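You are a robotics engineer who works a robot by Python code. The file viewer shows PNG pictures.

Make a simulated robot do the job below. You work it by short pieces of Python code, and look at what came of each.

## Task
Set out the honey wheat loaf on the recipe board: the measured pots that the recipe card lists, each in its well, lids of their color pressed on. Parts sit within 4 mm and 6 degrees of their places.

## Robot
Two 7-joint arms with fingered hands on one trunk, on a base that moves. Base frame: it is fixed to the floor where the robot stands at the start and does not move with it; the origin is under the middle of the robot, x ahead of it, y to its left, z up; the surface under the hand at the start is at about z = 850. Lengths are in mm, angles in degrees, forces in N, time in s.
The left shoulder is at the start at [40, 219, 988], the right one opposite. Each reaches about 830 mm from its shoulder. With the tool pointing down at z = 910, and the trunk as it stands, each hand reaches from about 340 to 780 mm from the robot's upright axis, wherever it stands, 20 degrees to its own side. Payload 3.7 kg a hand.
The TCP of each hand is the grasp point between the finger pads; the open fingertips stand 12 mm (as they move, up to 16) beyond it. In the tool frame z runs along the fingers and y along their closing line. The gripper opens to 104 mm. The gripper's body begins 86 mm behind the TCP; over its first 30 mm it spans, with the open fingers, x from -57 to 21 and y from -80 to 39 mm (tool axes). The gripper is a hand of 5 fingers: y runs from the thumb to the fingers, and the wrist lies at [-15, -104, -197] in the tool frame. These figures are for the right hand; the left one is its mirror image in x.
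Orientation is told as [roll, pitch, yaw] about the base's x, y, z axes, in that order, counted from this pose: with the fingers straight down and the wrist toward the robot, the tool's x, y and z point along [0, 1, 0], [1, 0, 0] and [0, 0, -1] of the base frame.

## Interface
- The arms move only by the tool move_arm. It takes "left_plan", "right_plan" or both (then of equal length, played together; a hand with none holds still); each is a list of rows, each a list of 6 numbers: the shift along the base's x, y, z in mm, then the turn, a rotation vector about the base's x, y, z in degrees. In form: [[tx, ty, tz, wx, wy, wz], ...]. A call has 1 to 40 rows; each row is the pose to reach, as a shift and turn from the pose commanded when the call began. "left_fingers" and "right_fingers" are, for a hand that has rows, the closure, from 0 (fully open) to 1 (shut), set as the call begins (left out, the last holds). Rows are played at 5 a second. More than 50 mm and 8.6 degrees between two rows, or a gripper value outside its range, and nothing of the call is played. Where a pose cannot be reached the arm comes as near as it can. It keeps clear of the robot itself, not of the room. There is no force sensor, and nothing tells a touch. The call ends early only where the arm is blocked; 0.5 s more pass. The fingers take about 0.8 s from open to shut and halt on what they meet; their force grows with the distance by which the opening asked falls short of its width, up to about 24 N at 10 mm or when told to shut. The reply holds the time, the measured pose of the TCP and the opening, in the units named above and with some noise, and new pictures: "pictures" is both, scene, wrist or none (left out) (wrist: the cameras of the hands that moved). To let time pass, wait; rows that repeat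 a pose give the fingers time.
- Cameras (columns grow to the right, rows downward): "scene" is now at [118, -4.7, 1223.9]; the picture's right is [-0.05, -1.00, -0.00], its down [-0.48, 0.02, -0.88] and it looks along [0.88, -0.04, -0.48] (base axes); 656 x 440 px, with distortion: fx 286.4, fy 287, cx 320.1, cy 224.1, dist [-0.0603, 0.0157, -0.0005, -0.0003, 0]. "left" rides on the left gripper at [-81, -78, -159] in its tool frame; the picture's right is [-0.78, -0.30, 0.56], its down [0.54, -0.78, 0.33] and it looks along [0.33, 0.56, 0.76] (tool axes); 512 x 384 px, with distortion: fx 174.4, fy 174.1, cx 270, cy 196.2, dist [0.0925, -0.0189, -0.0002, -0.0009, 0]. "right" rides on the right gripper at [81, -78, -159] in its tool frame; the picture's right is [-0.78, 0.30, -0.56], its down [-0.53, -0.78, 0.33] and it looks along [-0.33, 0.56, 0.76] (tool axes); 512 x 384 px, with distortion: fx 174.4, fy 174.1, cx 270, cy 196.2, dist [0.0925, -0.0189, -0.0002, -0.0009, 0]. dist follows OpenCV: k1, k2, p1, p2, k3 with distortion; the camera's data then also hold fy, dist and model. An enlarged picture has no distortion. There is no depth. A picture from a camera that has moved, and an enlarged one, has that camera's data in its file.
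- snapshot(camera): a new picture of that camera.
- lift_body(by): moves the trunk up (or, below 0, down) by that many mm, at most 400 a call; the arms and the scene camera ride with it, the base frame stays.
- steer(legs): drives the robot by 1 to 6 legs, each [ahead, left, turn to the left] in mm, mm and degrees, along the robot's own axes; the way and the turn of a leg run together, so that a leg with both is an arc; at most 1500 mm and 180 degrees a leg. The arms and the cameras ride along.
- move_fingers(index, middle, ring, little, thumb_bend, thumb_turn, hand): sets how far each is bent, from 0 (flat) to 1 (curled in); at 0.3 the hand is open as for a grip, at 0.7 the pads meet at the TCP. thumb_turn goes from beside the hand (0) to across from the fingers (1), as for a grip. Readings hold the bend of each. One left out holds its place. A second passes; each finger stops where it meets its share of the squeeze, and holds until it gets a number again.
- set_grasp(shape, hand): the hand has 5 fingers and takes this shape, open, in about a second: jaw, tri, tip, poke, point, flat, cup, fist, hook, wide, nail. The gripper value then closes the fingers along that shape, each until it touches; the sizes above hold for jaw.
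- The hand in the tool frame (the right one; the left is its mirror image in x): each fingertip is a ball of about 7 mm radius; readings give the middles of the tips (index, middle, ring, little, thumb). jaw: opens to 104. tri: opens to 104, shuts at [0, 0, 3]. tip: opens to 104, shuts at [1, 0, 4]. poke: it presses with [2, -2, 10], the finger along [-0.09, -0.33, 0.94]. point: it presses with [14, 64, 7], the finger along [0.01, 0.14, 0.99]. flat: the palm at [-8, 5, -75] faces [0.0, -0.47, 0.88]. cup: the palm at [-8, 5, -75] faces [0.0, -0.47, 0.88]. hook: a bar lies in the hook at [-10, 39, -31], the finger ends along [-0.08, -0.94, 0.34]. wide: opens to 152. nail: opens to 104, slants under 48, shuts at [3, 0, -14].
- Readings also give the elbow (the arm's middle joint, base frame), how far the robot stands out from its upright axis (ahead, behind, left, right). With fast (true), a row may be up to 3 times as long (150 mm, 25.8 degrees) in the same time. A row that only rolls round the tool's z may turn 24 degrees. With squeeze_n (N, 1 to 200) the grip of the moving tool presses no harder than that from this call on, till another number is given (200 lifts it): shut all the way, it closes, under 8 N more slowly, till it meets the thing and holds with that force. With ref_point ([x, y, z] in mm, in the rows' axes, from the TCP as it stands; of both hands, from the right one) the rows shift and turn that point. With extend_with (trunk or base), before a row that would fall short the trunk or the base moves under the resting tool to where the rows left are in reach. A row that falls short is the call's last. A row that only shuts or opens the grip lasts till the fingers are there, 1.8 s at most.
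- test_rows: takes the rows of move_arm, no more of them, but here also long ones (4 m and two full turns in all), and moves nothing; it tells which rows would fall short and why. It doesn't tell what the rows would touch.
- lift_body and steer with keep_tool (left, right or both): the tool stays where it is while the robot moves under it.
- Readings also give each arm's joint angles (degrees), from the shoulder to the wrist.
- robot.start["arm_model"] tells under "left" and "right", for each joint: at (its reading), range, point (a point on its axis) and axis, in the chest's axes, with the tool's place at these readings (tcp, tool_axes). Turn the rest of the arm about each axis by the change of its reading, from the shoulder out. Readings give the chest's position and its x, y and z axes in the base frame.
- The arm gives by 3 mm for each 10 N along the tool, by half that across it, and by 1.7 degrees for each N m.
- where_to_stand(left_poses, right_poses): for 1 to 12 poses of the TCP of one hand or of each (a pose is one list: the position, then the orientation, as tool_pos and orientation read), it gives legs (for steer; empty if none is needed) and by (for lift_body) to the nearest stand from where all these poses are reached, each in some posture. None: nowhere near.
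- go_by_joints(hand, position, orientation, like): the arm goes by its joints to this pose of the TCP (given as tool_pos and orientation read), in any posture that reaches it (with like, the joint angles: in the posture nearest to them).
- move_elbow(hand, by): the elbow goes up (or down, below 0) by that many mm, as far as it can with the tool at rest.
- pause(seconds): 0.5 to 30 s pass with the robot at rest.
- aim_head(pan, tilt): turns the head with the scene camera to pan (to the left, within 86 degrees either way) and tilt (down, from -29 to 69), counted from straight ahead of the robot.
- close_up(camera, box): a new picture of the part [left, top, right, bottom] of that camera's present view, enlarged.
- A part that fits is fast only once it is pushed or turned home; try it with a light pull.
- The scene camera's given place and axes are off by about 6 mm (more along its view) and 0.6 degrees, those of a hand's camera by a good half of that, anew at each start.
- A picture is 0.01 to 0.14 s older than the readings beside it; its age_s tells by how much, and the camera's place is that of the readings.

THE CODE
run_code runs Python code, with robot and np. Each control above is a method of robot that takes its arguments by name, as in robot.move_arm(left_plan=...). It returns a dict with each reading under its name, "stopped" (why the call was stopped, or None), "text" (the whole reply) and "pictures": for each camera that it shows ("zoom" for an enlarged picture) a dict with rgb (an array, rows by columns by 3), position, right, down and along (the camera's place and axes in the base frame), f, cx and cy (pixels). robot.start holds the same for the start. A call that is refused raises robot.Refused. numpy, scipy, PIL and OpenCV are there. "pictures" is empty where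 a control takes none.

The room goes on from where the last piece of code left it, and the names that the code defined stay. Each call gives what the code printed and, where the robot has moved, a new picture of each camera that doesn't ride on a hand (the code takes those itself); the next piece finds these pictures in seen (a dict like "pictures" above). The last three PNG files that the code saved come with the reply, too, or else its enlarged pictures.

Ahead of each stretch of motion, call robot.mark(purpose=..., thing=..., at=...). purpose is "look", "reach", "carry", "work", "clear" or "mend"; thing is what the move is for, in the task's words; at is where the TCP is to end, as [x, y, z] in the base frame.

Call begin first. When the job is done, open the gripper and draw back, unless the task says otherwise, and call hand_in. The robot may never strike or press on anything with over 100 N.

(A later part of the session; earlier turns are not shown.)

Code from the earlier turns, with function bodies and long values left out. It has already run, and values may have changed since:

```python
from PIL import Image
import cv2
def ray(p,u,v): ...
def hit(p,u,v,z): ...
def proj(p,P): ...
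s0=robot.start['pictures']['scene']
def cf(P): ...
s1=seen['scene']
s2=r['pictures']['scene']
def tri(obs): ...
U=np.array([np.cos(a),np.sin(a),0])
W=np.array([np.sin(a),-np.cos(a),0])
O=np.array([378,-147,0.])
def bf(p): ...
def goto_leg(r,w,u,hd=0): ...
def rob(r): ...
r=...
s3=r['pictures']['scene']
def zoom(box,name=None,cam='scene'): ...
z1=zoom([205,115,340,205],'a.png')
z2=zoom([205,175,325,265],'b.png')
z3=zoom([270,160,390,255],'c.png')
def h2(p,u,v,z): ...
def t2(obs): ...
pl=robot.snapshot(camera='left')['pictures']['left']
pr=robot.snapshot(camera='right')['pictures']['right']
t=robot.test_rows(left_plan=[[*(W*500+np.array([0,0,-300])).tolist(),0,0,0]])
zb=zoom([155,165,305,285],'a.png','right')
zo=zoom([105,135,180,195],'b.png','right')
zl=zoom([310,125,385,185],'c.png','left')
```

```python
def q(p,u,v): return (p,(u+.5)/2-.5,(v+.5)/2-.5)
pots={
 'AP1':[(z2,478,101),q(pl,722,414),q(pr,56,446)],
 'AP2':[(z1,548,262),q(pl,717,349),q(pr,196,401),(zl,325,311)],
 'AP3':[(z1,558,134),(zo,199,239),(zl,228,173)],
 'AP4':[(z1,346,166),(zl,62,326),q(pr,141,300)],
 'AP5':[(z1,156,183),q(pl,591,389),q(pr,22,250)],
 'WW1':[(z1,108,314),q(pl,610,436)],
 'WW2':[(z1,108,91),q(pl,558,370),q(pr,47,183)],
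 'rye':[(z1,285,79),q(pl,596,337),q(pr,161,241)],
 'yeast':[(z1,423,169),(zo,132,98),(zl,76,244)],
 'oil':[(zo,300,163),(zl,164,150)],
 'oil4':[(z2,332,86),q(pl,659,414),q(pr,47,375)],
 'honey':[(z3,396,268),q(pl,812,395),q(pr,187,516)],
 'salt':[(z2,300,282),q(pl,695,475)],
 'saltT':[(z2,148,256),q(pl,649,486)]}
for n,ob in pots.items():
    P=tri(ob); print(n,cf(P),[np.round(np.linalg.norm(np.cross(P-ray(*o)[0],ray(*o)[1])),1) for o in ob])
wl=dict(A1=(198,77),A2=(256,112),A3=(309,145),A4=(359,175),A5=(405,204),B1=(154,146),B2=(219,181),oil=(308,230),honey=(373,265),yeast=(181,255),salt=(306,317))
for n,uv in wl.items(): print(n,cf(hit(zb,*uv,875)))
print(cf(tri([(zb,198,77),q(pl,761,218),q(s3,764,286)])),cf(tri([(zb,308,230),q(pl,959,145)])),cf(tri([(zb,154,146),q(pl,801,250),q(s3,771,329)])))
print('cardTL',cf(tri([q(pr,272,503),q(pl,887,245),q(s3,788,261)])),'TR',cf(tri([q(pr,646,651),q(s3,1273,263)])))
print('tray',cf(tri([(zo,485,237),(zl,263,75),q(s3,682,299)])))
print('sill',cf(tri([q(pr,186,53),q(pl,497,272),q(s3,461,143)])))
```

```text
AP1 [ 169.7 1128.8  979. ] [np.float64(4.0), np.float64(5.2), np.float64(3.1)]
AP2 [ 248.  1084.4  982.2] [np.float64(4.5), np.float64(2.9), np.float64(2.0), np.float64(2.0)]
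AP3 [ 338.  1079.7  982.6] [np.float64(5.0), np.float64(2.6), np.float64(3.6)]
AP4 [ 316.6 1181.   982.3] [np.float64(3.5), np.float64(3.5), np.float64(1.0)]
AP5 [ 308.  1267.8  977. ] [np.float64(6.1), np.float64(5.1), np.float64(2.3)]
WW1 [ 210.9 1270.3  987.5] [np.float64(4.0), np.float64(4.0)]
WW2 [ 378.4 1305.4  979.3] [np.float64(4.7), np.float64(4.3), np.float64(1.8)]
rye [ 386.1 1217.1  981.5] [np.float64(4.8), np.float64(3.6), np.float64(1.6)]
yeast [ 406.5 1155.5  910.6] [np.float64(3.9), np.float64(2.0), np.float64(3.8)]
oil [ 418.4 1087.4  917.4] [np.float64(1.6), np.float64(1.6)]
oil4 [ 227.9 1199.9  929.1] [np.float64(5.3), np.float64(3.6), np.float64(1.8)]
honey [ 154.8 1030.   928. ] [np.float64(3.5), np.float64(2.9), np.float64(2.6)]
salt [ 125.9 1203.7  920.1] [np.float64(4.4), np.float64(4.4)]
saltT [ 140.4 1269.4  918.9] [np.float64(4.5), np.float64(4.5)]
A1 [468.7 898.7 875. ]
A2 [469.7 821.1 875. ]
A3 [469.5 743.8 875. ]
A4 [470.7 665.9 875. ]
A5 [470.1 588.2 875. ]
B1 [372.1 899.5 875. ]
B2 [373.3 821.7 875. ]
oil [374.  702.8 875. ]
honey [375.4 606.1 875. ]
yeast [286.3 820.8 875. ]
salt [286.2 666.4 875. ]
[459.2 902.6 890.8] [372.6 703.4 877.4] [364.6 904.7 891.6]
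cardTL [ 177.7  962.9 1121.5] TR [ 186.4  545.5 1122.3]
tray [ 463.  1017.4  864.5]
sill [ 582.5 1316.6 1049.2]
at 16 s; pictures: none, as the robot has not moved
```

```python
from scipy.spatial.transform import Rotation as Rot
from scipy.optimize import least_squares, minimize
AM=robot.start['arm_model']
def rodr(ax,th):
    x,y,z=ax; K=np.array([[0,-z,y],[z,0,-x],[-y,x,0]]); return np.eye(3)+np.sin(th)*K+(1-np.cos(th))*K@K
MOD={h:dict(at=np.array(AM[h]['at']),ax=np.array(AM[h]['axis'])/np.linalg.norm(AM[h]['axis'],axis=1)[:,None],pt=np.array(AM[h]['point']),tcp=np.array(AM[h]['tcp']),R=np.array(AM[h]['tool_axes']).T,rng=np.array(AM[h]['range'])) for h in AM}
def fk(h,qd):
    m=MOD[h]; R=np.eye(3);t=np.zeros(3);pts=[];axs=[]
    for i in range(7):
        pts.append(R@m['pt'][i]+t);axs.append(R@m['ax'][i])
        Ri=rodr(m['ax'][i],np.radians(qd[i]-m['at'][i])); ti=m['pt'][i]-Ri@m['pt'][i]
        t=R@ti+t;R=R@Ri
    return R@m['tcp']+t,R@m['R'],np.array(pts),np.array(axs)
def chest(r): return np.array(r['chest position']),np.array(r['chest axes']).T
def overlay(p,r,h,rad):
    c,Rc=chest(r); T,R,pts,axs=fk(h,r[h+'_joint angles']); pts=pts@Rc.T+c
    im=cv2.resize(p['rgb'],None,fx=2,fy=2,interpolation=cv2.INTER_CUBIC)
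    for i in (2,3,4,5,6):
        v=pts[i]-p['position']; 
        if v@p['along']<30: continue
        v/=np.linalg.norm(v); e1=np.cross(v,[0,0,1]);e1/=np.linalg.norm(e1);e2=np.cross(v,e1)
        for rr in rad:
            C=[pts[i]+rr*(np.cos(t)*e1+np.sin(t)*e2) for t in np.linspace(0,6.283,40)]
            uv=proj(p,C)*2+.5; cv2.polylines(im,[uv.astype(np.int32)],False,(255,0,0) if rr==50 else (0,255,255),1)
    return im
st=robot.start
Image.fromarray(overlay(s1,st,'left',(5,50,70))).save('a.png')
Image.fromarray(overlay(s0,st,'right',(5,50,70))).save('b.png')
for h in MOD:
    T,R,pts,axs=fk(h,[0,0,0,2,0,0,0]); print(h,T,pts,axs.round(2),sep='\n')
```

```text
left
[  22.4  204.1 -831.4]
[[  38.5  150.9    0.6]
 [  38.5  219.4    0.6]
 [  38.6  219.3  -94.6]
 [  59.   219.3 -316.6]
 [  42.4  219.3 -410.9]
 [  49.7  219.2 -609.9]
 [  51.7  219.2 -664.9]]
[[ 0. -1.  0.]
 [ 1.  0.  0.]
 [-0.  0.  1.]
 [-0. -1.  0.]
 [-0.  0.  1.]
 [ 0. -1.  0.]
 [-0.  0.  1.]]
right
[  22.5 -204.1 -831.5]
[[  38.5 -150.4    0.7]
 [  38.5 -218.9    0.7]
 [  38.6 -218.9  -94.5]
 [  58.9 -219.  -316.5]
 [  42.4 -219.  -410.8]
 [  49.7 -219.  -609.8]
 [  51.7 -219.  -664.8]]
[[ 0. -1.  0.]
 [-1. -0. -0.]
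 [ 0. -0. -1.]
 [ 0. -1.  0.]
 [ 0. -0. -1.]
 [ 0. -1.  0.]
 [ 0. -0. -1.]]
at 16 s; pictures: a.png, b.png
```

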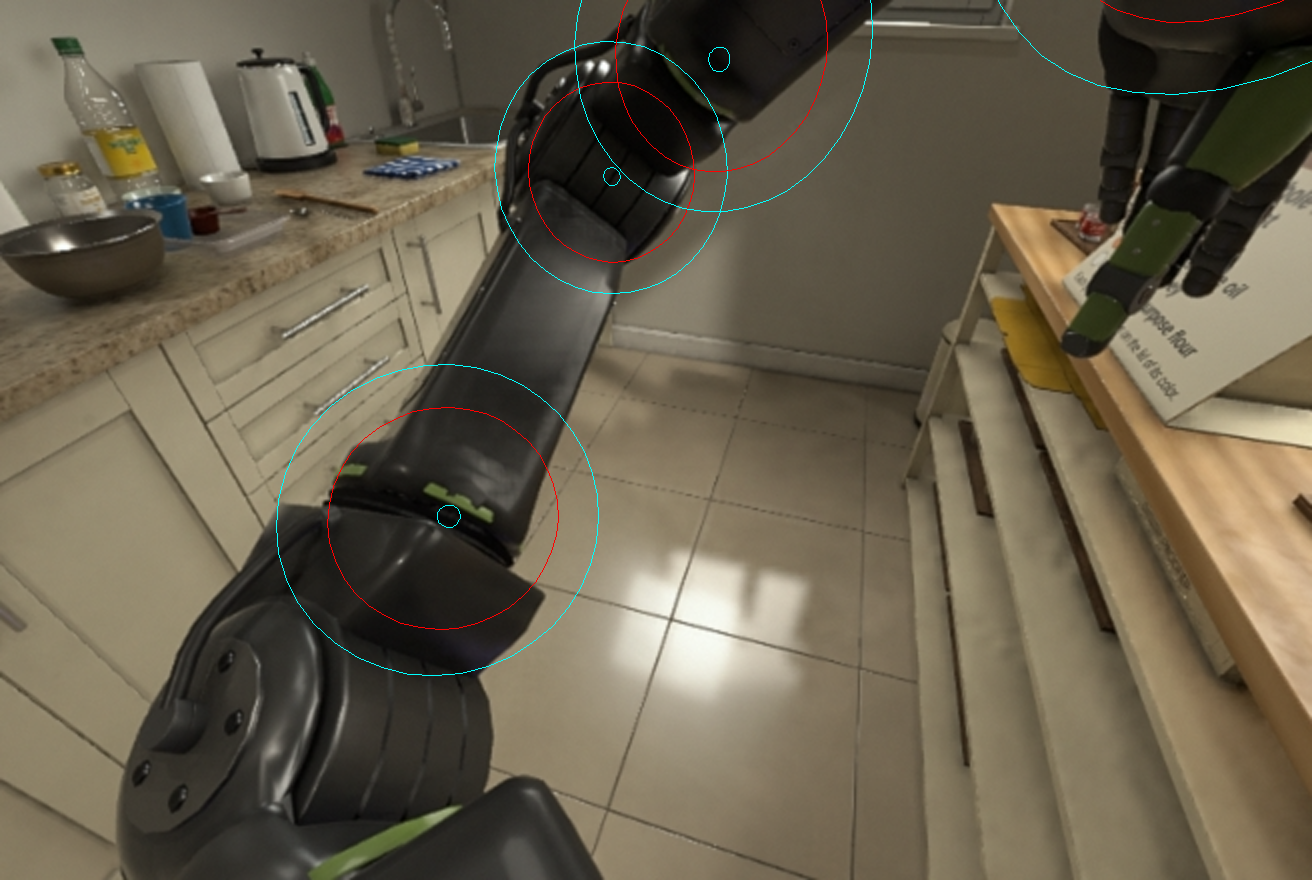

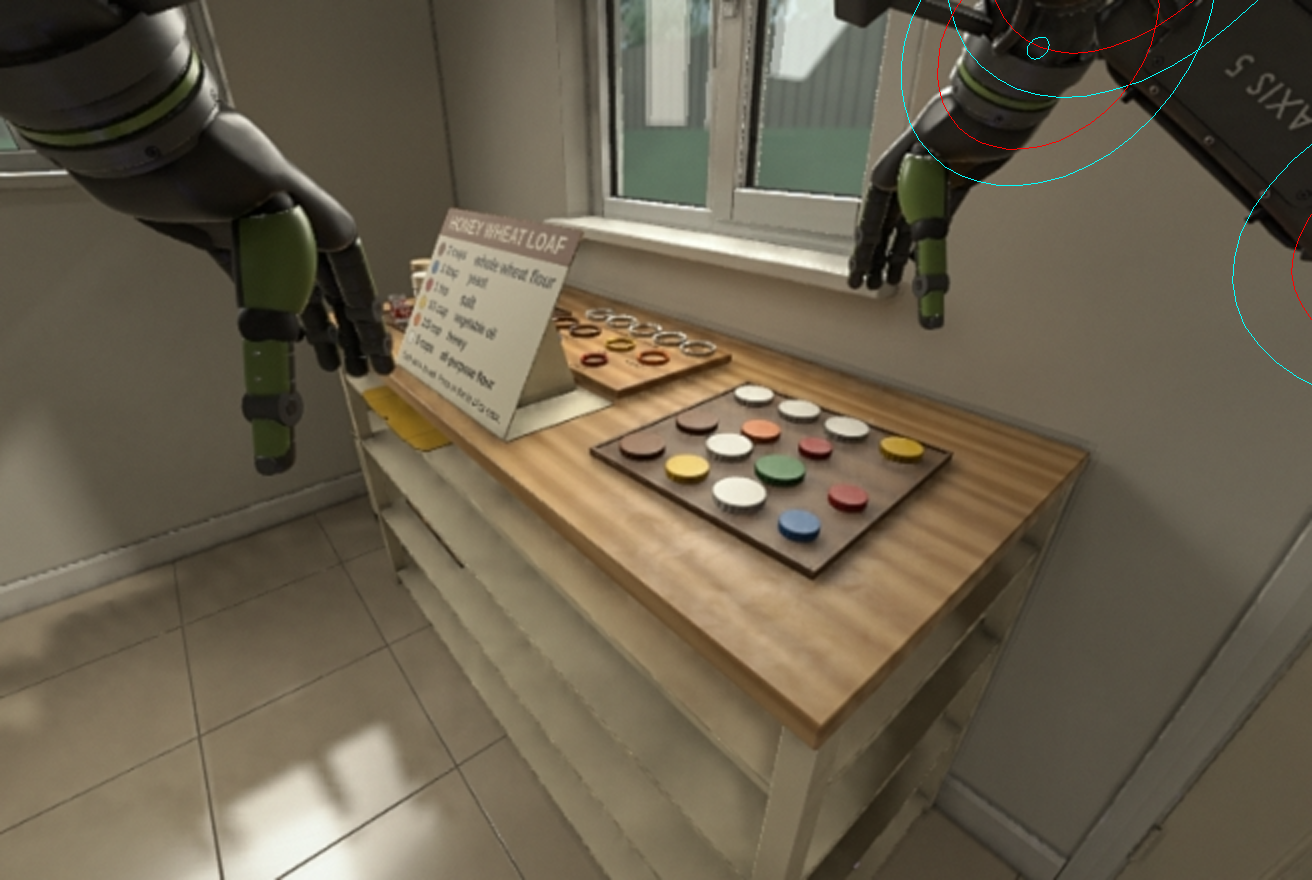

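```python
Z0={}
for h in MOD:
    T,R,pts,axs=fk(h,[0]*7); Z0[h]=dict(S=pts[1],E=pts[3],Wr=pts[5],R=R,wt=R.T@(pts[5]-T),sg=np.array([-1,np.sign(axs[1][0]),np.sign(axs[2][2]),-1,np.sign(axs[4][2]),-1,np.sign(axs[6][2])]))
def Rz(d): return rodr([0,0,1],np.radians(d))
RDOWN=np.array([[0,1,0],[1,0,0],[0,0,-1.]]).T
def toolR(yaw,roll=0,pitch=0):  # counter frame; roll about tool y, pitch about tool x
    return Rz(yaw)@RDOWN@rodr([0,1,0],np.radians(roll))@rodr([1,0,0],np.radians(pitch))
SW=np.radians(np.arange(-180,180,6.))
def ik_all(h,stand,P,Rt,sw=SW):
    # stand=(w,u,heading,chest z) in the counter frame
    z=Z0[h]; Rc=Rz(stand[2]); c=np.array([stand[0],stand[1],stand[3]])
    Pc=Rc.T@(np.array(P,float)-c); Rl=Rc.T@Rt; Wr=Pc+Rl@z['wt']; v=Wr-z['S']; d=np.linalg.norm(v)
    a_=z['E']-z['S']; b_=z['Wr']-z['E']; a_=a_*[1,0,1]; b_=b_*[1,0,1]; la,lb=np.linalg.norm(a_),np.linalg.norm(b_)
    cs=(d*d-la*la-lb*lb)/(2*la*lb)
    if abs(cs)>1: return None
    q4=np.arccos(cs)+np.arctan2(a_[0],-a_[2])-np.arctan2(b_[0],-b_[2])
    R4=rodr([0,-1,0],q4); v0=a_+R4@b_; n0=v0/np.linalg.norm(v0); e0=a_-n0*(a_@n0); e0/=np.linalg.norm(e0); F0=np.stack([n0,e0,np.cross(n0,e0)],1)
    n=v/d; dn=np.array([0,0,-1.])-n*(-n[2]); dn/=np.linalg.norm(dn); out=np.cross(n,dn)*(1 if h=='left' else -1)
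    e=np.cos(sw)[:,None]*dn+np.sin(sw)[:,None]*out   # 0 elbow down, 90 out, 180 up
    F=np.stack([np.tile(n,(len(sw),1)),e,np.cross(n,e)],2); R3=F@F0.T
    E=z['S']+R3@a_
    e1=Rot.from_matrix(R3).as_euler('YXZ',degrees=True); e1b=np.c_[e1[:,0]+180,180-e1[:,1],e1[:,2]+180]
    R5=np.transpose(R3@R4,(0,2,1))@(Rl@z['R'].T); e2=Rot.from_matrix(R5).as_euler('ZYZ',degrees=True); e2b=np.c_[e2[:,0]+180,-e2[:,1],e2[:,2]+180]
    Q=[]
    for A in (e1,e1b):
        for B in (e2,e2b):
            qq=np.c_[A,np.full(len(sw),-np.degrees(q4)),B]*z['sg']; Q.append((qq+180)%360-180)
    Q=np.array(Q); rg=MOD[h]['rng']; mg=np.minimum(Q-rg[:,0],rg[:,1]-Q).min(2)
    return dict(Q=Q,mg=mg,E=E@Rc.T+c,S=Rc@z['S']+c,Wr=Rc@Wr+c,d=d)
CARD=np.array([[30,850],[182,1123],[190,1118],[228,850.]]); CU=(540,968)
def d_card(P):
    P=np.asarray(P); X=P[...,[0,2]]; dm=np.full(P.shape[:-1],1e9); ins=np.ones(P.shape[:-1],bool)
    for i in range(4):
        A,B=CARD[i],CARD[(i+1)%4]; t=np.clip((X-A)@(B-A)/((B-A)@(B-A)),0,1); dm=np.minimum(dm,np.linalg.norm(X-A-t[...,None]*(B-A),axis=-1))
        ins&=((B-A)[0]*(X-A)[...,1]-(B-A)[1]*(X-A)[...,0])<0
    du=np.maximum(np.maximum(CU[0]-P[...,1],P[...,1]-CU[1]),0)
    return np.where(ins,np.where(du>0,du,-dm),np.hypot(dm,du))
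def d_room(P):
    P=np.asarray(P); dsill=np.hypot(np.maximum(585-P[...,0],0),np.maximum(np.maximum(1005-P[...,2],P[...,2]-1050),0))
    return np.minimum(np.minimum(d_card(P),dsill),640-P[...,0])
HS=np.array([[-15,-104,-197,52],[-15,-87,-175,48],[-15,-70,-153,44],[-15,-50,-125,42],[-15,-25,-100,42],[-15,10,-85,40],[81,-78,-159,22],[86,-87,-172,28],[45,-85,-175,20],[0,-45,-70,22],[0,-50,-35,14],[-40,35,-55,18],[8,35,-55,16]],float)
def hand_pts(h,P,Rt):
    X=HS[:,:3]*([-1,1,1] if h=='left' else [1,1,1]); return X@Rt.T+np.array(P),HS[:,3]
def arm_clear(S,E,Wr):
    t=np.linspace(0,1,9)[:,None,None]
    up=S+(E-S)*t; fo=E+(Wr-E)*t
    return np.minimum(np.minimum(d_room(up).min(0)-52,d_room(fo).min(0)-55),d_room(E)-68)
def best(h,stand,P,Rt,mgn=6):
    k=ik_all(h,stand,P,Rt)
    if k is None or k['d']>600: return None
    X,rr=hand_pts(h,P,Rt); ch=(d_room(X)-rr).min()
    ca=arm_clear(k['S'],k['E'],k['Wr']); ok=k['mg'].max(0)>mgn
    if not ok.any(): return None
    i=np.argmax(np.where(ok,ca,-1e9)); good=ok&(ca>12)
    return dict(hand=ch,arm=ca[i],sw=np.degrees(SW[i]),q=k['Q'][k['mg'][:,i].argmax(),i],good=np.degrees(SW[good]),d=k['d'])
# check against the present reading
k=ik_all('left',(*rob(r)[:2],rob(r)[2],1186.6),cf(r['left_tool_pos']),toolR(0),np.radians(np.arange(0,180,1.)))
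i=np.linalg.norm(k['E']-cf(r['left_elbow']),axis=1).argmin(); print(i,k['Q'][:,i],r['left_joint angles'])
WELL=dict(A1=(469,899),A2=(470,821),A3=(470,744),A4=(470,666),A5=(470,588),B1=(372,900),B2=(373,822),oil=(374,703),honey=(375,606),yeast=(286,821),salt=(286,666))
for h in ('left','right'):
  for wn in ('yeast','salt'):
    for roll in (0,):
      res=[]
      for hd in range(-90,91,15):
        for u in range(200,1401,75):
          for yaw in range(-135,136,15):
            X,rr=hand_pts(h,(*WELL[wn],912),toolR(yaw))
            if (d_room(X)-rr).min()<8: continue
            b=best(h,(-250,u,hd,1228),(*WELL[wn],912),toolR(yaw))
            if b: res.append((min(b['hand'],b['arm']),hd,u,yaw,b['hand'],b['arm'],b['sw'],len(b['good']),b['d']))
      res.sort(reverse=True); print(h,wn); print(np.array(res[:8]))
```

```text
77 [[ 118.3   34.5  -60.6  102.4   87.9 -115.5   65.7]
 [ 118.3   34.5  -60.6  102.4  -92.1  115.5 -114.3]
 [ -61.7  145.5  119.4  102.4   87.9 -115.5   65.7]
 [ -61.7  145.5  119.4  102.4  -92.1  115.5 -114.3]] [118.9, 34.7, -60.7, 103.0, 88.7, -115.4, 66.2]
left yeast
[[  31.6  -15.   875.  -120.    31.6   39.   132.    11.   549. ]
 [  31.6  -15.   800.  -120.    31.6   39.3  132.     8.   530.2]
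 [  31.6  -15.   725.  -120.    31.6   38.2 -138.     9.   521.6]
 [  31.6  -15.   650.  -120.    31.6   42.2 -138.     7.   523.7]
 [  31.6  -15.   575.  -120.    31.6   42.2 -138.     6.   536.3]
 [  31.6  -15.   500.  -120.    31.6   38.7 -144.     6.   558.8]
 [  31.6  -30.  1100.  -120.    31.6   34.3  114.    19.   598.9]
 [  31.6  -30.  1025.  -120.    31.6   57.2  132.    18.   556.2]]
left salt
[[  31.6  -15.   725.  -120.    31.6   39.2  138.     5.   550.6]
 [  31.6  -15.   650.  -120.    31.6   38.6  132.     4.   531.2]
 [  31.6  -15.   575.  -120.    31.6   37.9 -138.     8.   521.8]
 [  31.6  -15.   500.  -120.    31.6   42.  -138.     7.   523.2]
 [  31.6  -15.   425.  -120.    31.6   42.4 -138.     6.   535.1]
 [  31.6  -15.   350.  -120.    31.6   39.4 -144.     6.   557. ]
 [  31.6  -30.   875.  -120.    31.6   49.4  138.     6.   558.8]
 [  31.6  -30.   800.  -120.    31.6   59.2  132.     6.   522.8]]
right yeast
[[  31.6   90.  1100.   120.    31.6   59.5 -126.     4.   566.4]
 [  31.6   90.  1025.   120.    31.6   65.5 -114.     3.   516.1]
 [  31.6   90.   950.   120.    31.6   74.5 -120.     4.   472.4]
 [  31.6   90.   875.   120.    31.6   93.4 -144.    18.   437.3]
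 [  31.6   90.   800.   120.    31.6   93.  -162.    21.   412.9]
 [  31.6   90.   725.   120.    31.6   92.7 -174.    26.   401.3]
 [  31.6   90.   650.   120.    31.6   92.8  168.    28.   403.6]
 [  31.6   90.   575.   120.    31.6   93.2  156.    28.   419.4]]
right salt
[[  31.6   90.   950.   120.    31.6   60.9 -132.     5.   570. ]
 [  31.6   90.   875.   120.    31.6   56.  -114.     3.   519.3]
 [  31.6   90.   800.   120.    31.6   73.  -120.     4.   475.1]
 [  31.6   90.   725.   120.    31.6   93.4 -144.    18.   439.3]
 [  31.6   90.   650.   120.    31.6   93.1 -156.    21.   414.2]
 [  31.6   90.   575.   120.    31.6   92.7 -174.    26.   401.7]
 [  31.6   90.   500.   120.    31.6   92.7  168.    37.   403. ]
 [  31.6   90.   425.   120.    31.6   93.2  156.    38.   417.9]]
at 16 s; pictures: none, as the robot has not moved
```

```python
POT=dict(AP1=(170,1129),AP2=(248,1084),AP3=(338,1080),AP4=(317,1181),AP5=(308,1268),WW1=(211,1270),WW2=(378,1305),rye=(386,1217),yeast=(406,1155),oil=(418,1087),oil4=(228,1200),honey=(155,1030),salt=(126,1204),saltT=(140,1269))
ZW=dict(A1=975,A2=975,A3=975,A4=975,A5=975,B1=975,B2=975,oil=922,honey=922,yeast=910,salt=910)
def score(h,stand,P,yaws,lo=54,hi=156):
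    out=[]
    for y in yaws:
        X,rr=hand_pts(h,P,toolR(y))
        if (d_room(X)-rr).min()<12: continue
        b=best(h,stand,P,toolR(y))
        if b is not None:
            g=b['good']; g=g[(g>=lo)&(g<=hi)]
            if len(g): out.append((y,len(g),int(g.min()),int(g.max())))
    return out
def table(h,stand,names,yaws=range(-180,180,15)):
    for n,P in names.items(): print(' ',n,' '.join('%d:%d-%d'%(y,a_,b_) for y,k,a_,b_ in score(h,stand,P,yaws)))
TW={n:(*WELL[n],ZW[n]) for n in WELL}
TP={'p'+n:(*POT[n],962 if n[:2] in('AP','WW') else 905) for n in POT if n not in('rye','oil4','saltT')}
for h,hds,us in (('left',range(-90,1,15),range(700,1151,75)),('right',range(0,91,15),range(700,1301,75))):
  res=[]
  for hd in hds:
    for u in us:
        sc=[max([o[1] for o in score(h,(-250,u,hd,1228),P,range(-150,151,30))]+[0]) for P in list(TW.values())+list(TP.values())]
        res.append((sum(s>0 for s in sc),min(sc),hd,u,sc))
  res.sort(reverse=True)
  for x in res[:10]: print(h,x)
```

```text
left (22, 6, -30, 775, [17, 12, 8, 8, 8, 18, 16, 7, 6, 8, 6, 18, 18, 18, 18, 18, 18, 18, 18, 18, 17, 17])
left (22, 6, -45, 775, [18, 18, 14, 10, 10, 18, 18, 10, 7, 14, 6, 14, 18, 18, 18, 18, 14, 18, 18, 18, 6, 11])
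left (22, 5, -30, 700, [16, 12, 8, 8, 8, 18, 15, 6, 6, 8, 5, 18, 18, 18, 18, 18, 18, 18, 18, 18, 14, 18])
left (22, 4, -45, 700, [16, 14, 12, 12, 9, 18, 14, 10, 8, 10, 9, 12, 17, 18, 18, 18, 18, 18, 18, 18, 4, 11])
left (22, 3, -60, 775, [18, 16, 13, 13, 13, 18, 17, 12, 11, 12, 11, 4, 11, 18, 16, 14, 10, 18, 18, 18, 3, 3])
left (22, 3, -60, 700, [14, 14, 13, 13, 13, 15, 13, 11, 11, 10, 10, 4, 12, 16, 16, 18, 11, 18, 18, 18, 3, 3])
left (21, 0, -15, 775, [14, 11, 9, 9, 0, 14, 13, 6, 5, 6, 4, 18, 18, 18, 18, 18, 18, 17, 14, 14, 17, 18])
left (21, 0, -15, 700, [11, 8, 9, 9, 0, 15, 9, 5, 6, 4, 4, 18, 18, 18, 18, 18, 18, 15, 14, 14, 18, 18])
left (21, 0, -45, 850, [18, 18, 14, 10, 9, 18, 18, 10, 7, 17, 7, 15, 18, 18, 18, 18, 16, 18, 18, 18, 0, 12])
left (21, 0, -60, 925, [18, 18, 18, 11, 9, 18, 18, 16, 7, 18, 7, 10, 17, 18, 17, 17, 9, 18, 18, 18, 0, 7])
right (22, 8, 75, 925, [14, 14, 12, 12, 12, 12, 11, 10, 10, 9, 8, 13, 12, 13, 13, 13, 13, 13, 11, 11, 10, 10])
right (22, 7, 75, 1000, [14, 12, 12, 12, 11, 11, 12, 10, 9, 9, 7, 12, 12, 12, 13, 13, 13, 13, 11, 11, 9, 11])
right (22, 7, 75, 850, [14, 14, 14, 12, 12, 13, 12, 10, 10, 10, 9, 12, 12, 13, 13, 12, 11, 9, 11, 11, 10, 7])
right (22, 7, 60, 1000, [14, 12, 12, 12, 12, 12, 12, 10, 9, 9, 7, 12, 12, 13, 12, 11, 10, 11, 10, 11, 8, 7])
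right (22, 6, 75, 775, [14, 14, 14, 14, 14, 13, 13, 10, 10, 10, 9, 11, 12, 13, 13, 9, 9, 8, 6, 10, 6, 7])
right (22, 6, 60, 1075, [12, 12, 12, 12, 12, 12, 12, 9, 9, 8, 6, 11, 11, 12, 12, 12, 12, 14, 11, 11, 8, 9])
right (22, 6, 60, 925, [14, 14, 12, 12, 12, 12, 12, 10, 10, 10, 8, 11, 12, 12, 12, 9, 8, 15, 8, 11, 6, 7])
right (22, 5, 60, 850, [13, 14, 14, 12, 13, 13, 12, 10, 10, 10, 9, 9, 11, 12, 9, 11, 9, 8, 7, 7, 5, 7])
right (22, 5, 45, 1075, [12, 12, 12, 12, 12, 12, 12, 10, 9, 8, 6, 10, 11, 11, 10, 9, 9, 12, 7, 9, 5, 8])
right (22, 4, 90, 775, [14, 14, 14, 12, 11, 13, 12, 10, 9, 10, 4, 13, 13, 13, 13, 13, 12, 11, 11, 11, 11, 10])
at 16 s; pictures: none, as the robot has not moved
```

```python
for h,stn in (('left',(-255,800,-45,1228)),('left',(-255,850,-60,1228)),('right',(-255,950,70,1228))):
    print(h,stn); table(h,stn,TW); table(h,stn,TP)
```

```text
4-119 0:84-126 15:84-126 30:78-132 45:84-132
  B1 -180:102-156 -165:90-156 -150:78-156 -135:66-156 -120:54-156 -105:54-156 -90:54-156 -75:54-156 -60:54-156 -45:54-156 -30:54-156 -15:72-156 0:84-156 15:84-156 30:84-156 45:90-156 60:96-156 75:102-156 90:108-156 105:108-156 120:114-156 135:114-156 150:114-156 165:108-156
  B2 -180:96-156 -165:84-156 -150:72-156 -135:66-156 -120:54-156 -105:54-156 -90:54-156 -75:54-156 -60:54-156 -45:66-156 -30:78-156 -15:84-156 0:84-156 15:84-156 30:84-156 45:96-156 60:102-156 75:108-156 90:108-156 105:114-156 120:114-156 135:114-156 150:114-156 165:108-156
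  oil -180:96-132 -165:96-132 -150:96-126 -135:96-119 -120:90-156 -105:90-156 -90:78-156 -75:78-156 -60:84-156 -45:84-156 -30:90-156 -15:90-156 0:96-156 15:96-150 30:96-150 45:96-119 60:96-126 75:102-126 90:108-126 105:108-132 120:114-132 135:114-132 150:108-132 165:102-132
  honey -135:96-132 -120:96-126 -105:96-119 -90:96-156 -75:96-156 -60:96-156 -45:96-156 -30:96-150 -15:96-144 0:96-119 15:96-126 30:96-126 45:96-132 60:96-132 75:102-132 90:114-138
  yeast -180:84-156 -165:72-156 -150:66-156 -135:66-156 -120:66-156 90:102-156
  salt -180:96-126 -165:96-126 -150:96-119 -135:96-156 -120:96-156 90:102-126
  pAP1 -180:108-156 -165:119-156 -150:132-156 -135:144-156 -120:156-156 -90:59-59 -75:54-59 -60:54-59 -45:54-59 -30:54-59 -15:54-59 120:108-156 135:108-156 150:108-156 165:102-156
  pAP2 -180:102-156 -165:96-156 -150:90-156 -135:78-156 -120:90-156 -105:59-156 -90:54-156 -75:54-156 -60:54-59 -45:54-59 -30:54-59 -15:54-59 105:108-156 120:108-156 135:108-156 150:108-156 165:102-156
  pAP3 -180:108-156 -165:102-156 -150:96-156 -135:84-156 -120:72-156 -105:59-156 -90:54-156 -75:54-156 -60:54-156 -45:54-156 -30:54-156 -15:54-156 0:54-156 15:54-156 30:54-156 45:54-156 60:78-156 75:90-156 90:96-156 105:102-156 120:108-156 135:108-156 150:108-156 165:108-156
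  pAP4 -180:114-156 -165:114-156 -150:108-156 -135:102-156 -120:84-156 -105:72-156 -90:59-156 -75:54-156 -60:54-156 -45:54-156 -30:54-156 -15:54-59 0:54-59 15:54-59 30:54-156 45:54-156 60:54-156 75:96-156 90:90-156 105:96-156 120:102-156 135:108-156 150:108-156 165:114-156
  pAP5 -180:119-156 -165:126-156 -150:132-156 -105:96-156 -90:72-156 -75:54-156 -60:119-156 -45:54-156 -30:54-156 -15:54-54 0:54-54 15:54-59 30:54-59 45:54-156 60:54-156 75:54-156 90:108-156 105:84-156 120:96-156 135:102-156 150:108-156 165:114-156
  pWW1 -180:108-156 -165:114-156 -150:108-156 -135:108-156 -120:119-156 -105:132-156 -90:144-156 -75:156-156 -45:54-54 -30:54-54 -15:54-54 0:54-54 15:54-59 30:54-59 45:54-59 60:54-59 75:54-59 105:156-156 120:144-156 135:132-156 150:114-156 165:108-156
  pWW2 -45:54-156 -30:54-156 -15:54-156 0:54-156 15:54-156 30:54-156 45:54-156 60:54-156 75:54-156 90:54-156 105:59-156 120:78-156 135:84-156 150:90-156
  pyeast -90:54-156 -75:54-156 -60:54-156 -45:54-156 -30:54-156 -15:54-156 0:54-156 15:54-156 30:54-156 45:54-156 60:54-156 75:54-156 90:66-156 105:84-156 120:90-156 135:96-156 150:102-156 165:108-156
  poil -180:114-138 -120:66-156 -105:54-156 -90:54-156 -75:54-156 -60:54-156 -45:54-156 -30:54-156 -15:54-156 0:54-156 15:54-156 30:54-156 45:54-156 60:54-156 75:66-156 90:84-156 105:90-156 120:96-156 135:102-156 150:108-156 165:108-126
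  phoney -45:54-66
  psalt -180:138-156 -165:138-156 -150:144-156 -135:150-156 -120:156-156 -75:54-59 -60:54-59 -45:54-66 -30:54-66 -15:54-66 90:66-156 105:150-156 120:144-156 135:138-156 150:138-156 165:138-156
right (-255, 950, 70, 1228)
  A1 -150:150-150 -135:119-156 -120:114-156 -105:108-156 -90:102-156 -75:90-156 -60:90-156 -45:90-156 -30:96-156 -15:96-156 0:96-156 15:96-156 30:90-156 45:96-156 60:96-156 75:96-156 90:96-156 105:90-156 120:78-156 135:84-156
  A2 -150:132-156 -135:119-156 -120:108-156 -105:102-156 -90:96-156 -75:90-156 -60:96-156 -45:96-156 -30:96-156 -15:90-156 0:90-156 15:90-156 30:90-156 45:90-156 60:90-156 75:96-156 90:96-156 105:90-156 120:72-156
  A3 -135:114-156 -120:102-156 -105:96-156 -90:96-156 -75:96-156 -60:96-156 -45:90-156 -30:90-156 -15:90-156 0:96-156 15:90-156 30:90-156 45:90-156 60:90-156 75:96-156 90:96-156
  A4 -135:102-156 -120:90-156 -105:96-156 -90:96-156 -75:90-156 -60:90-156 -45:90-156 -30:90-156 -15:108-156 0:114-156 15:102-156 30:90-156 45:90-156 60:90-156
  A5 -120:90-156 -105:96-156 -90:96-156 -75:90-156 -60:90-156 -45:90-156 -30:108-156 -15:114-156 0:114-156 15:90-156 30:90-156
  B1 -180:102-156 -165:108-156 -150:108-156 -135:114-156 -120:108-156 -105:108-156 -90:108-156 -75:102-156 -60:96-156 -45:96-156 -30:96-156 -15:96-156 0:96-156 15:96-156 30:96-156 45:96-156 60:96-156 75:90-156 90:90-156 105:96-156 120:96-156 135:96-156 150:90-156 165:90-156
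  B2 -180:108-156 -165:114-156 -150:114-156 -135:114-156 -120:108-156 -105:108-156 -90:102-156 -75:96-156 -60:96-156 -45:96-156 -30:96-156 -15:108-156 0:132-156 15:144-156 30:144-156 45:138-156 60:119-156 75:96-156 90:90-156 105:90-156 120:96-156 135:96-156 150:96-156 165:102-156
  oil -180:108-156 -165:108-156 -150:108-156 -135:102-156 -120:102-156 -105:102-156 -90:108-156 -75:108-156 -60:114-156 -45:126-156 -30:138-156 -15:150-156 0:150-156 15:150-156 30:144-156 45:138-156 60:126-156 75:114-156 90:114-156 105:108-156 120:108-156 135:108-156 150:108-156 165:108-156
  honey -165:114-156 -150:108-156 -135:102-156 -120:108-156 -105:108-156 -90:108-156 -75:114-156 -60:132-156 -45:144-156 -30:150-156 -15:156-156 15:156-156 30:150-156 45:138-156 60:132-156 75:126-150
  yeast -180:102-156 -90:119-156 120:114-156 135:108-156 150:108-156 165:108-156
  salt -180:114-156 -90:144-156 120:126-156 135:119-156 150:114-156 165:114-156
  pAP1 -180:90-156 -165:90-156 -150:90-150 -135:90-150 -120:96-144 -105:96-138 -90:102-138 -75:108-138 -60:108-132 -45:108-132 -30:108-132 -15:102-138 90:132-156 105:108-156 120:96-156 135:90-156 150:90-156 165:90-156
  pAP2 -180:90-156 -165:90-156 -150:90-156 -135:96-156 -120:102-156 -105:102-150 -90:108-150 -75:108-150 -60:108-150 -45:108-150 -30:102-150 -15:102-150 135:90-156 150:90-156 165:90-156
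  pAP3 -180:84-156 -165:96-156 -150:102-156 -135:108-156 -120:108-156 -105:108-156 -90:108-156 -75:108-156 -60:102-156 -45:102-156 -30:90-156 -15:90-156 0:90-156 15:90-156 30:96-156 45:96-156 60:96-156 75:96-156 90:96-156 105:90-156 120:90-156 135:90-156 150:84-156 165:84-156
  pAP4 -180:84-119 -165:90-126 -150:102-126 -135:108-126 -120:114-126 -105:114-126 -90:114-126 -75:108-144 -60:108-144 -45:102-144 -30:96-144 -15:90-150 0:90-150 15:90-150 30:90-156 45:90-156 60:90-156 75:90-156 90:90-156 105:90-156 120:90-156 135:84-156 150:84-156 165:84-156
  pAP5 -180:72-132 -165:96-132 -120:138-138 -105:126-132 -90:119-132 -75:114-132 -60:108-126 -45:102-126 -30:96-126 -15:90-138 0:90-138 15:90-144 30:90-150 45:90-150 60:90-156 75:90-156 90:90-156 105:84-156 120:84-156 135:84-156 150:84-126 165:84-126
  pWW1 -180:84-126 -165:84-126 -150:84-126 -135:96-132 -120:108-132 -105:108-132 -90:114-132 -75:114-132 -60:108-132 -45:108-126 -30:102-126 -15:96-126 0:90-119 15:90-132 30:90-138 45:90-144 60:90-144 75:90-150 90:90-150 105:90-150 120:90-156 135:90-156 150:84-150 165:84-150
  pWW2 -60:90-138 -45:84-132 -30:72-126 -15:84-126 0:84-126 15:84-144 30:84-150 45:84-156 60:84-156 75:84-156 90:84-156 105:84-119 120:84-126
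  pyeast -105:108-132 -90:102-132 -75:96-126 -60:96-126 -45:96-119 -30:96-156 -15:96-156 0:96-156 15:96-156 30:96-156 45:96-156 60:96-156 75:96-156 90:96-156 105:96-156 120:96-119 135:96-126 150:102-132
  poil -135:114-138 -120:108-132 -105:102-126 -90:102-126 -75:96-119 -60:96-156 -45:96-156 -30:96-156 -15:96-156 0:96-156 15:96-156 30:96-156 45:102-156 60:102-156 75:102-156 90:96-156 105:96-156 120:96-156 135:96-126 150:96-132 165:102-138
  phoney -180:102-156 -165:108-156 -150:102-156 -135:102-156
  psalt -180:96-150 -165:96-119 -150:96-126 -135:96-126 -120:96-126 -105:90-126 -90:96-126 -75:102-126 -60:102-126 -45:102-126 -30:102-126 -15:102-126 0:96-119 15:96-119 30:102-114 45:108-114 60:114-144 75:126-150 90:119-156 105:119-156 120:108-156 135:96-156 150:96-156 165:96-150
at 16 s; pictures: none, as the robot has not moved
```

```python
za=zoom([360,250,512,384],'a.png','left'); zc=zoom([200,290,440,440],'b.png'); zd=zoom([0,310,130,384],'c.png','right')
```

```text
at 16 s; pictures: a.png, b.png, c.png
```

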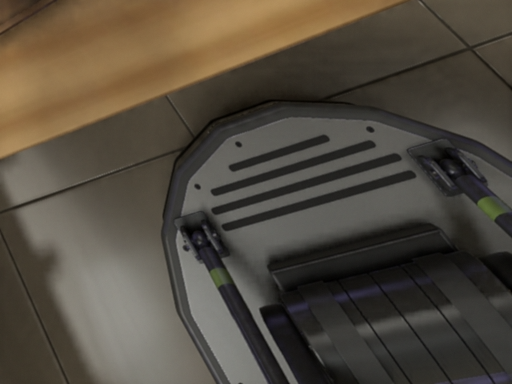

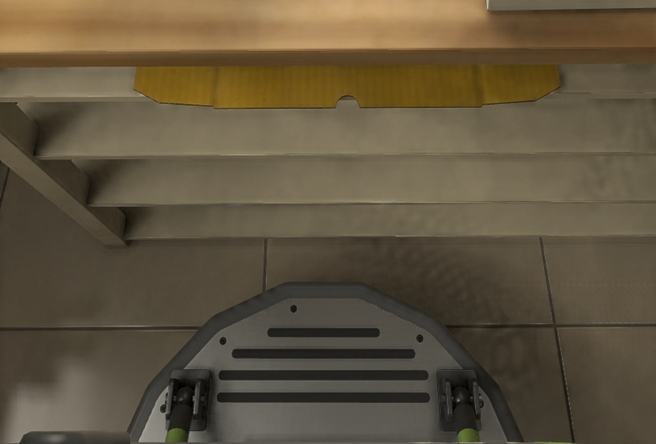

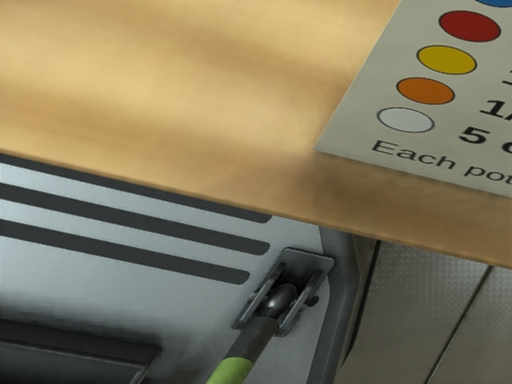

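```python
c0=np.r_[rob(r)[:2],0]
P=tri([(za,414,175),(zc,429,398),(zd,251,278)]); print(cf(P)-c0)
P2=tri([(za,370,129),(zc,420,338)]); print(cf(P2)-c0)
zz=P[2]
for uv in [(275,100),(212,120),(178,153),(160,235),(173,305),(215,380),(345,102),(470,138),(510,162)]:
    X=cf(hit(za,*uv,zz-15))-c0; print(uv,X,np.hypot(X[0],X[1]).round())
for uv in [(325,281),(288,283),(213,315),(160,372),(130,430)]:
    X=cf(hit(zc,*uv,zz-15))-c0; print(uv,X,np.hypot(X[0],X[1]).round())
print('leg foot',cf(hit(zc,128,246,0)),[cf(hit(zc,350,236,z)) for z in (60,100,150)],[cf(hit(zc,400,107,z)) for z in (550,600,650,700)])
```

```text
[ 125.9 -127.2  246.8]
[ 187.9 -115.5  279.4]
(275, 100) [253.8 -46.4 231.8] 258.0
(212, 120) [256.8  49.3 231.8] 261.0
(178, 153) [230.1 123.8 231.8] 261.0
(160, 235) [136.  218.2 231.8] 257.0
(173, 305) [ 50.9 255.7 231.8] 261.0
(215, 380) [-39.1 255.6 231.8] 259.0
(345, 102) [ 222.6 -122.7  231.8] 254.0
(470, 138) [ 140.8 -214.   231.8] 256.0
(510, 162) [ 105.6 -229.4  231.8] 253.0
(325, 281) [255.    4.2 231.8] 255.0
(288, 283) [252.8  53.6 231.8] 258.0
(213, 315) [216.7 150.3 231.8] 264.0
(160, 372) [155.9 211.3 231.8] 263.0
(130, 430) [ 98.7 239.8 231.8] 259.0
leg foot [  17.1 1413.     0. ] [array([  20.4, 1049. ,   60. ]), array([  13.3, 1050.1,  100. ]), array([   4.3, 1051.4,  150. ])] [array([  60.5, 1004.3,  550. ]), array([  43.9, 1009.1,  600. ]), array([  27.3, 1013.9,  650. ]), array([  10.6, 1018.7,  700. ])]
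at 16 s; pictures: none, as the robot has not moved
```

```python
for i in range(4):
    t=robot.snapshot(camera='right'); p=t['pictures']['right']; print(list(t.keys())[:8] if i==0 else '',p['position'],p['along'].tolist(),p['right'].tolist())
print(t['text'])
zA=zoom([185,175,245,240],'a.png','right'); zB=zoom([190,220,270,280],'b.png','right'); zC=zoom([360,70,460,145],'c.png','left')
print(zA['f'],zB['f'],zC['f'])
```

```text
['stopped', 'text', 'taken', 'pictures'] [1217.8  301.5 1477.4] [0.0665, -0.6442, -0.7619] [-0.4423, -0.7036, 0.5562]
 [1217.8  301.5 1477.4] [0.0665, -0.6442, -0.7619] [-0.4423, -0.7036, 0.5562]
 [1217.8  301.5 1477.4] [0.0665, -0.6442, -0.7619] [-0.4423, -0.7036, 0.5562]
 [1217.8  301.5 1477.4] [0.0665, -0.6442, -0.7619] [-0.4423, -0.7036, 0.5562]
taken
1034.9 1136.6 927.8
at 16 s; pictures: a.png, b.png, c.png
```

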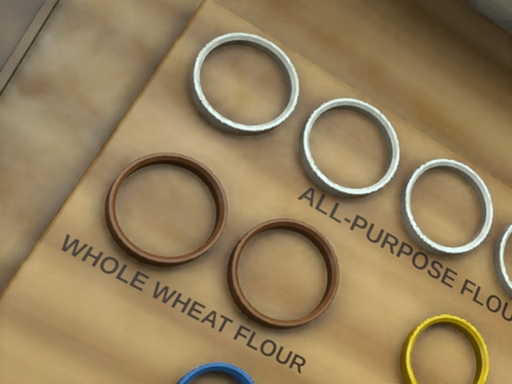

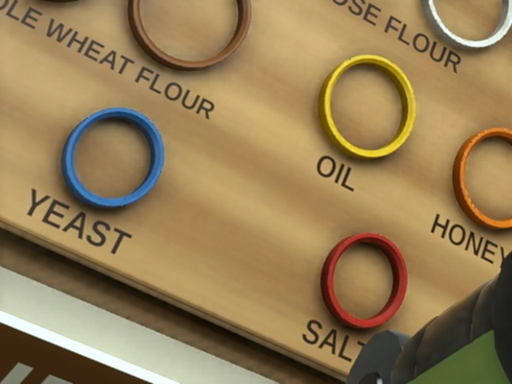

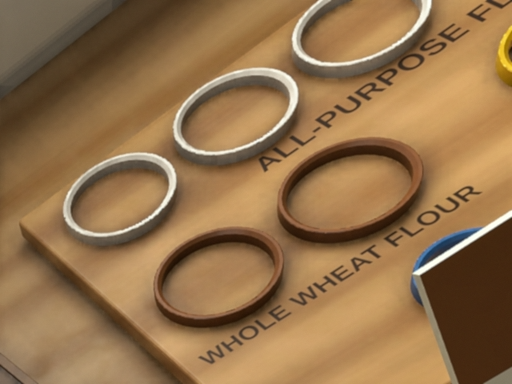

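```python
MB=np.stack([W,U,[0,0,1.]],1)   # counter -> base axes
def bfv(P): return np.asarray(P,float)@MB.T+O
def cfv(P): return (np.asarray(P,float)-O)@MB
def snap(cam): return robot.snapshot(camera=cam)['pictures'][cam]
def zoom_at(cam,full,pts,pad=3):
    uv=proj(full,bfv(pts)); H,Wd=full['rgb'].shape[:2]
    l,t=uv.min(0)-pad; rr,b=uv.max(0)+pad
    box=[int(max(0,l)),int(max(0,t)),int(min(Wd,np.ceil(rr))),int(min(H,np.ceil(b)))]
    return robot.close_up(camera=cam,box=box)['pictures']['zoom']
def circ(c,rad,z,n=72):
    t=np.linspace(0,2*np.pi,n,endpoint=False); return np.c_[c[0]+rad*np.cos(t),c[1]+rad*np.sin(t),np.full(n,z)]
def ortho(p,c,z,half=45,s=5,grid=True):
    n=int(2*half*s); g=(np.arange(n)-(n-1)/2)/s
    ww,uu=np.meshgrid(c[0]-g,c[1]-g,indexing='ij'); uv=proj(p,bfv(np.c_[ww.ravel(),uu.ravel(),np.full(n*n,z)])).reshape(n,n,2).astype(np.float32)
    im=cv2.remap(p['rgb'],uv[...,0],uv[...,1],cv2.INTER_CUBIC)
    if grid:
        for k in range(-int(half//10)*10,int(half)+1,10):
            x=int(round(n/2+k*s)); L=n if k==0 else 8
            ov=im.copy(); cv2.line(ov,(x,0),(x,L),(0,255,0),1); cv2.line(ov,(0,x),(L,x),(0,255,0),1); im=cv2.addWeighted(ov,.5,im,.5,0)
    return im
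def tile(ims,nc):
    hh=max(i.shape[0] for i in ims); ww=max(i.shape[1] for i in ims); nr=-(-len(ims)//nc); T=np.zeros((nr*hh,nc*ww,3),np.uint8)
    for k,i in enumerate(ims): T[k//nc*hh:k//nc*hh+i.shape[0],k%nc*ww:k%nc*ww+i.shape[1]]=i
    return T
def save(im,n='a.png'): Image.fromarray(im).save(n)
V0={}
for n in WELL:
    V0['w'+n,'right']=zoom_at('right',pr,circ(WELL[n],45,877))
for n in ('A1','A2','A3','A4','B1','B2','oil'): V0['w'+n,'left']=zoom_at('left',pl,circ(WELL[n],45,877))
for n in ('A1',): V0['w'+n,'scene']=zoom_at('scene',s3,circ(WELL[n],45,877))
HP={n:(980 if n[:2] in('AP','WW','ry') else 920 if n[:3] in('oil','hon') else 908) for n in POT}
for n in POT:
    for cam,full in (('left',pl),('right',pr),('scene',s3)):
        try: V0['p'+n,cam]=zoom_at(cam,full,np.r_[circ(POT[n],40,HP[n]),circ(POT[n],35,HP[n]-40)])
        except Exception as e: print(n,cam,e)
save(tile([ortho(V0['w'+n,'right'],WELL[n],877) for n in ('A1','B1','oil','yeast')]+[ortho(V0['w'+n,'left'],WELL[n],877) for n in ('A1','B1')],3),'a.png')
save(tile([ortho(V0['p'+n,c],POT[n],HP[n]) for n in ('AP2','honey','yeast') for c in ('left','right','scene')],3),'b.png')
save(tile([ortho(V0['p'+n,c],POT[n],HP[n]) for n in ('oil','salt') for c in ('left','right','scene') if ('p'+n,c) in V0],3),'c.png')
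```

```text
WW1 right -5 is not a number from 0 to 512
saltT right -25 is not a number from 0 to 512
at 16 s; pictures: a.png, b.png, c.png
```

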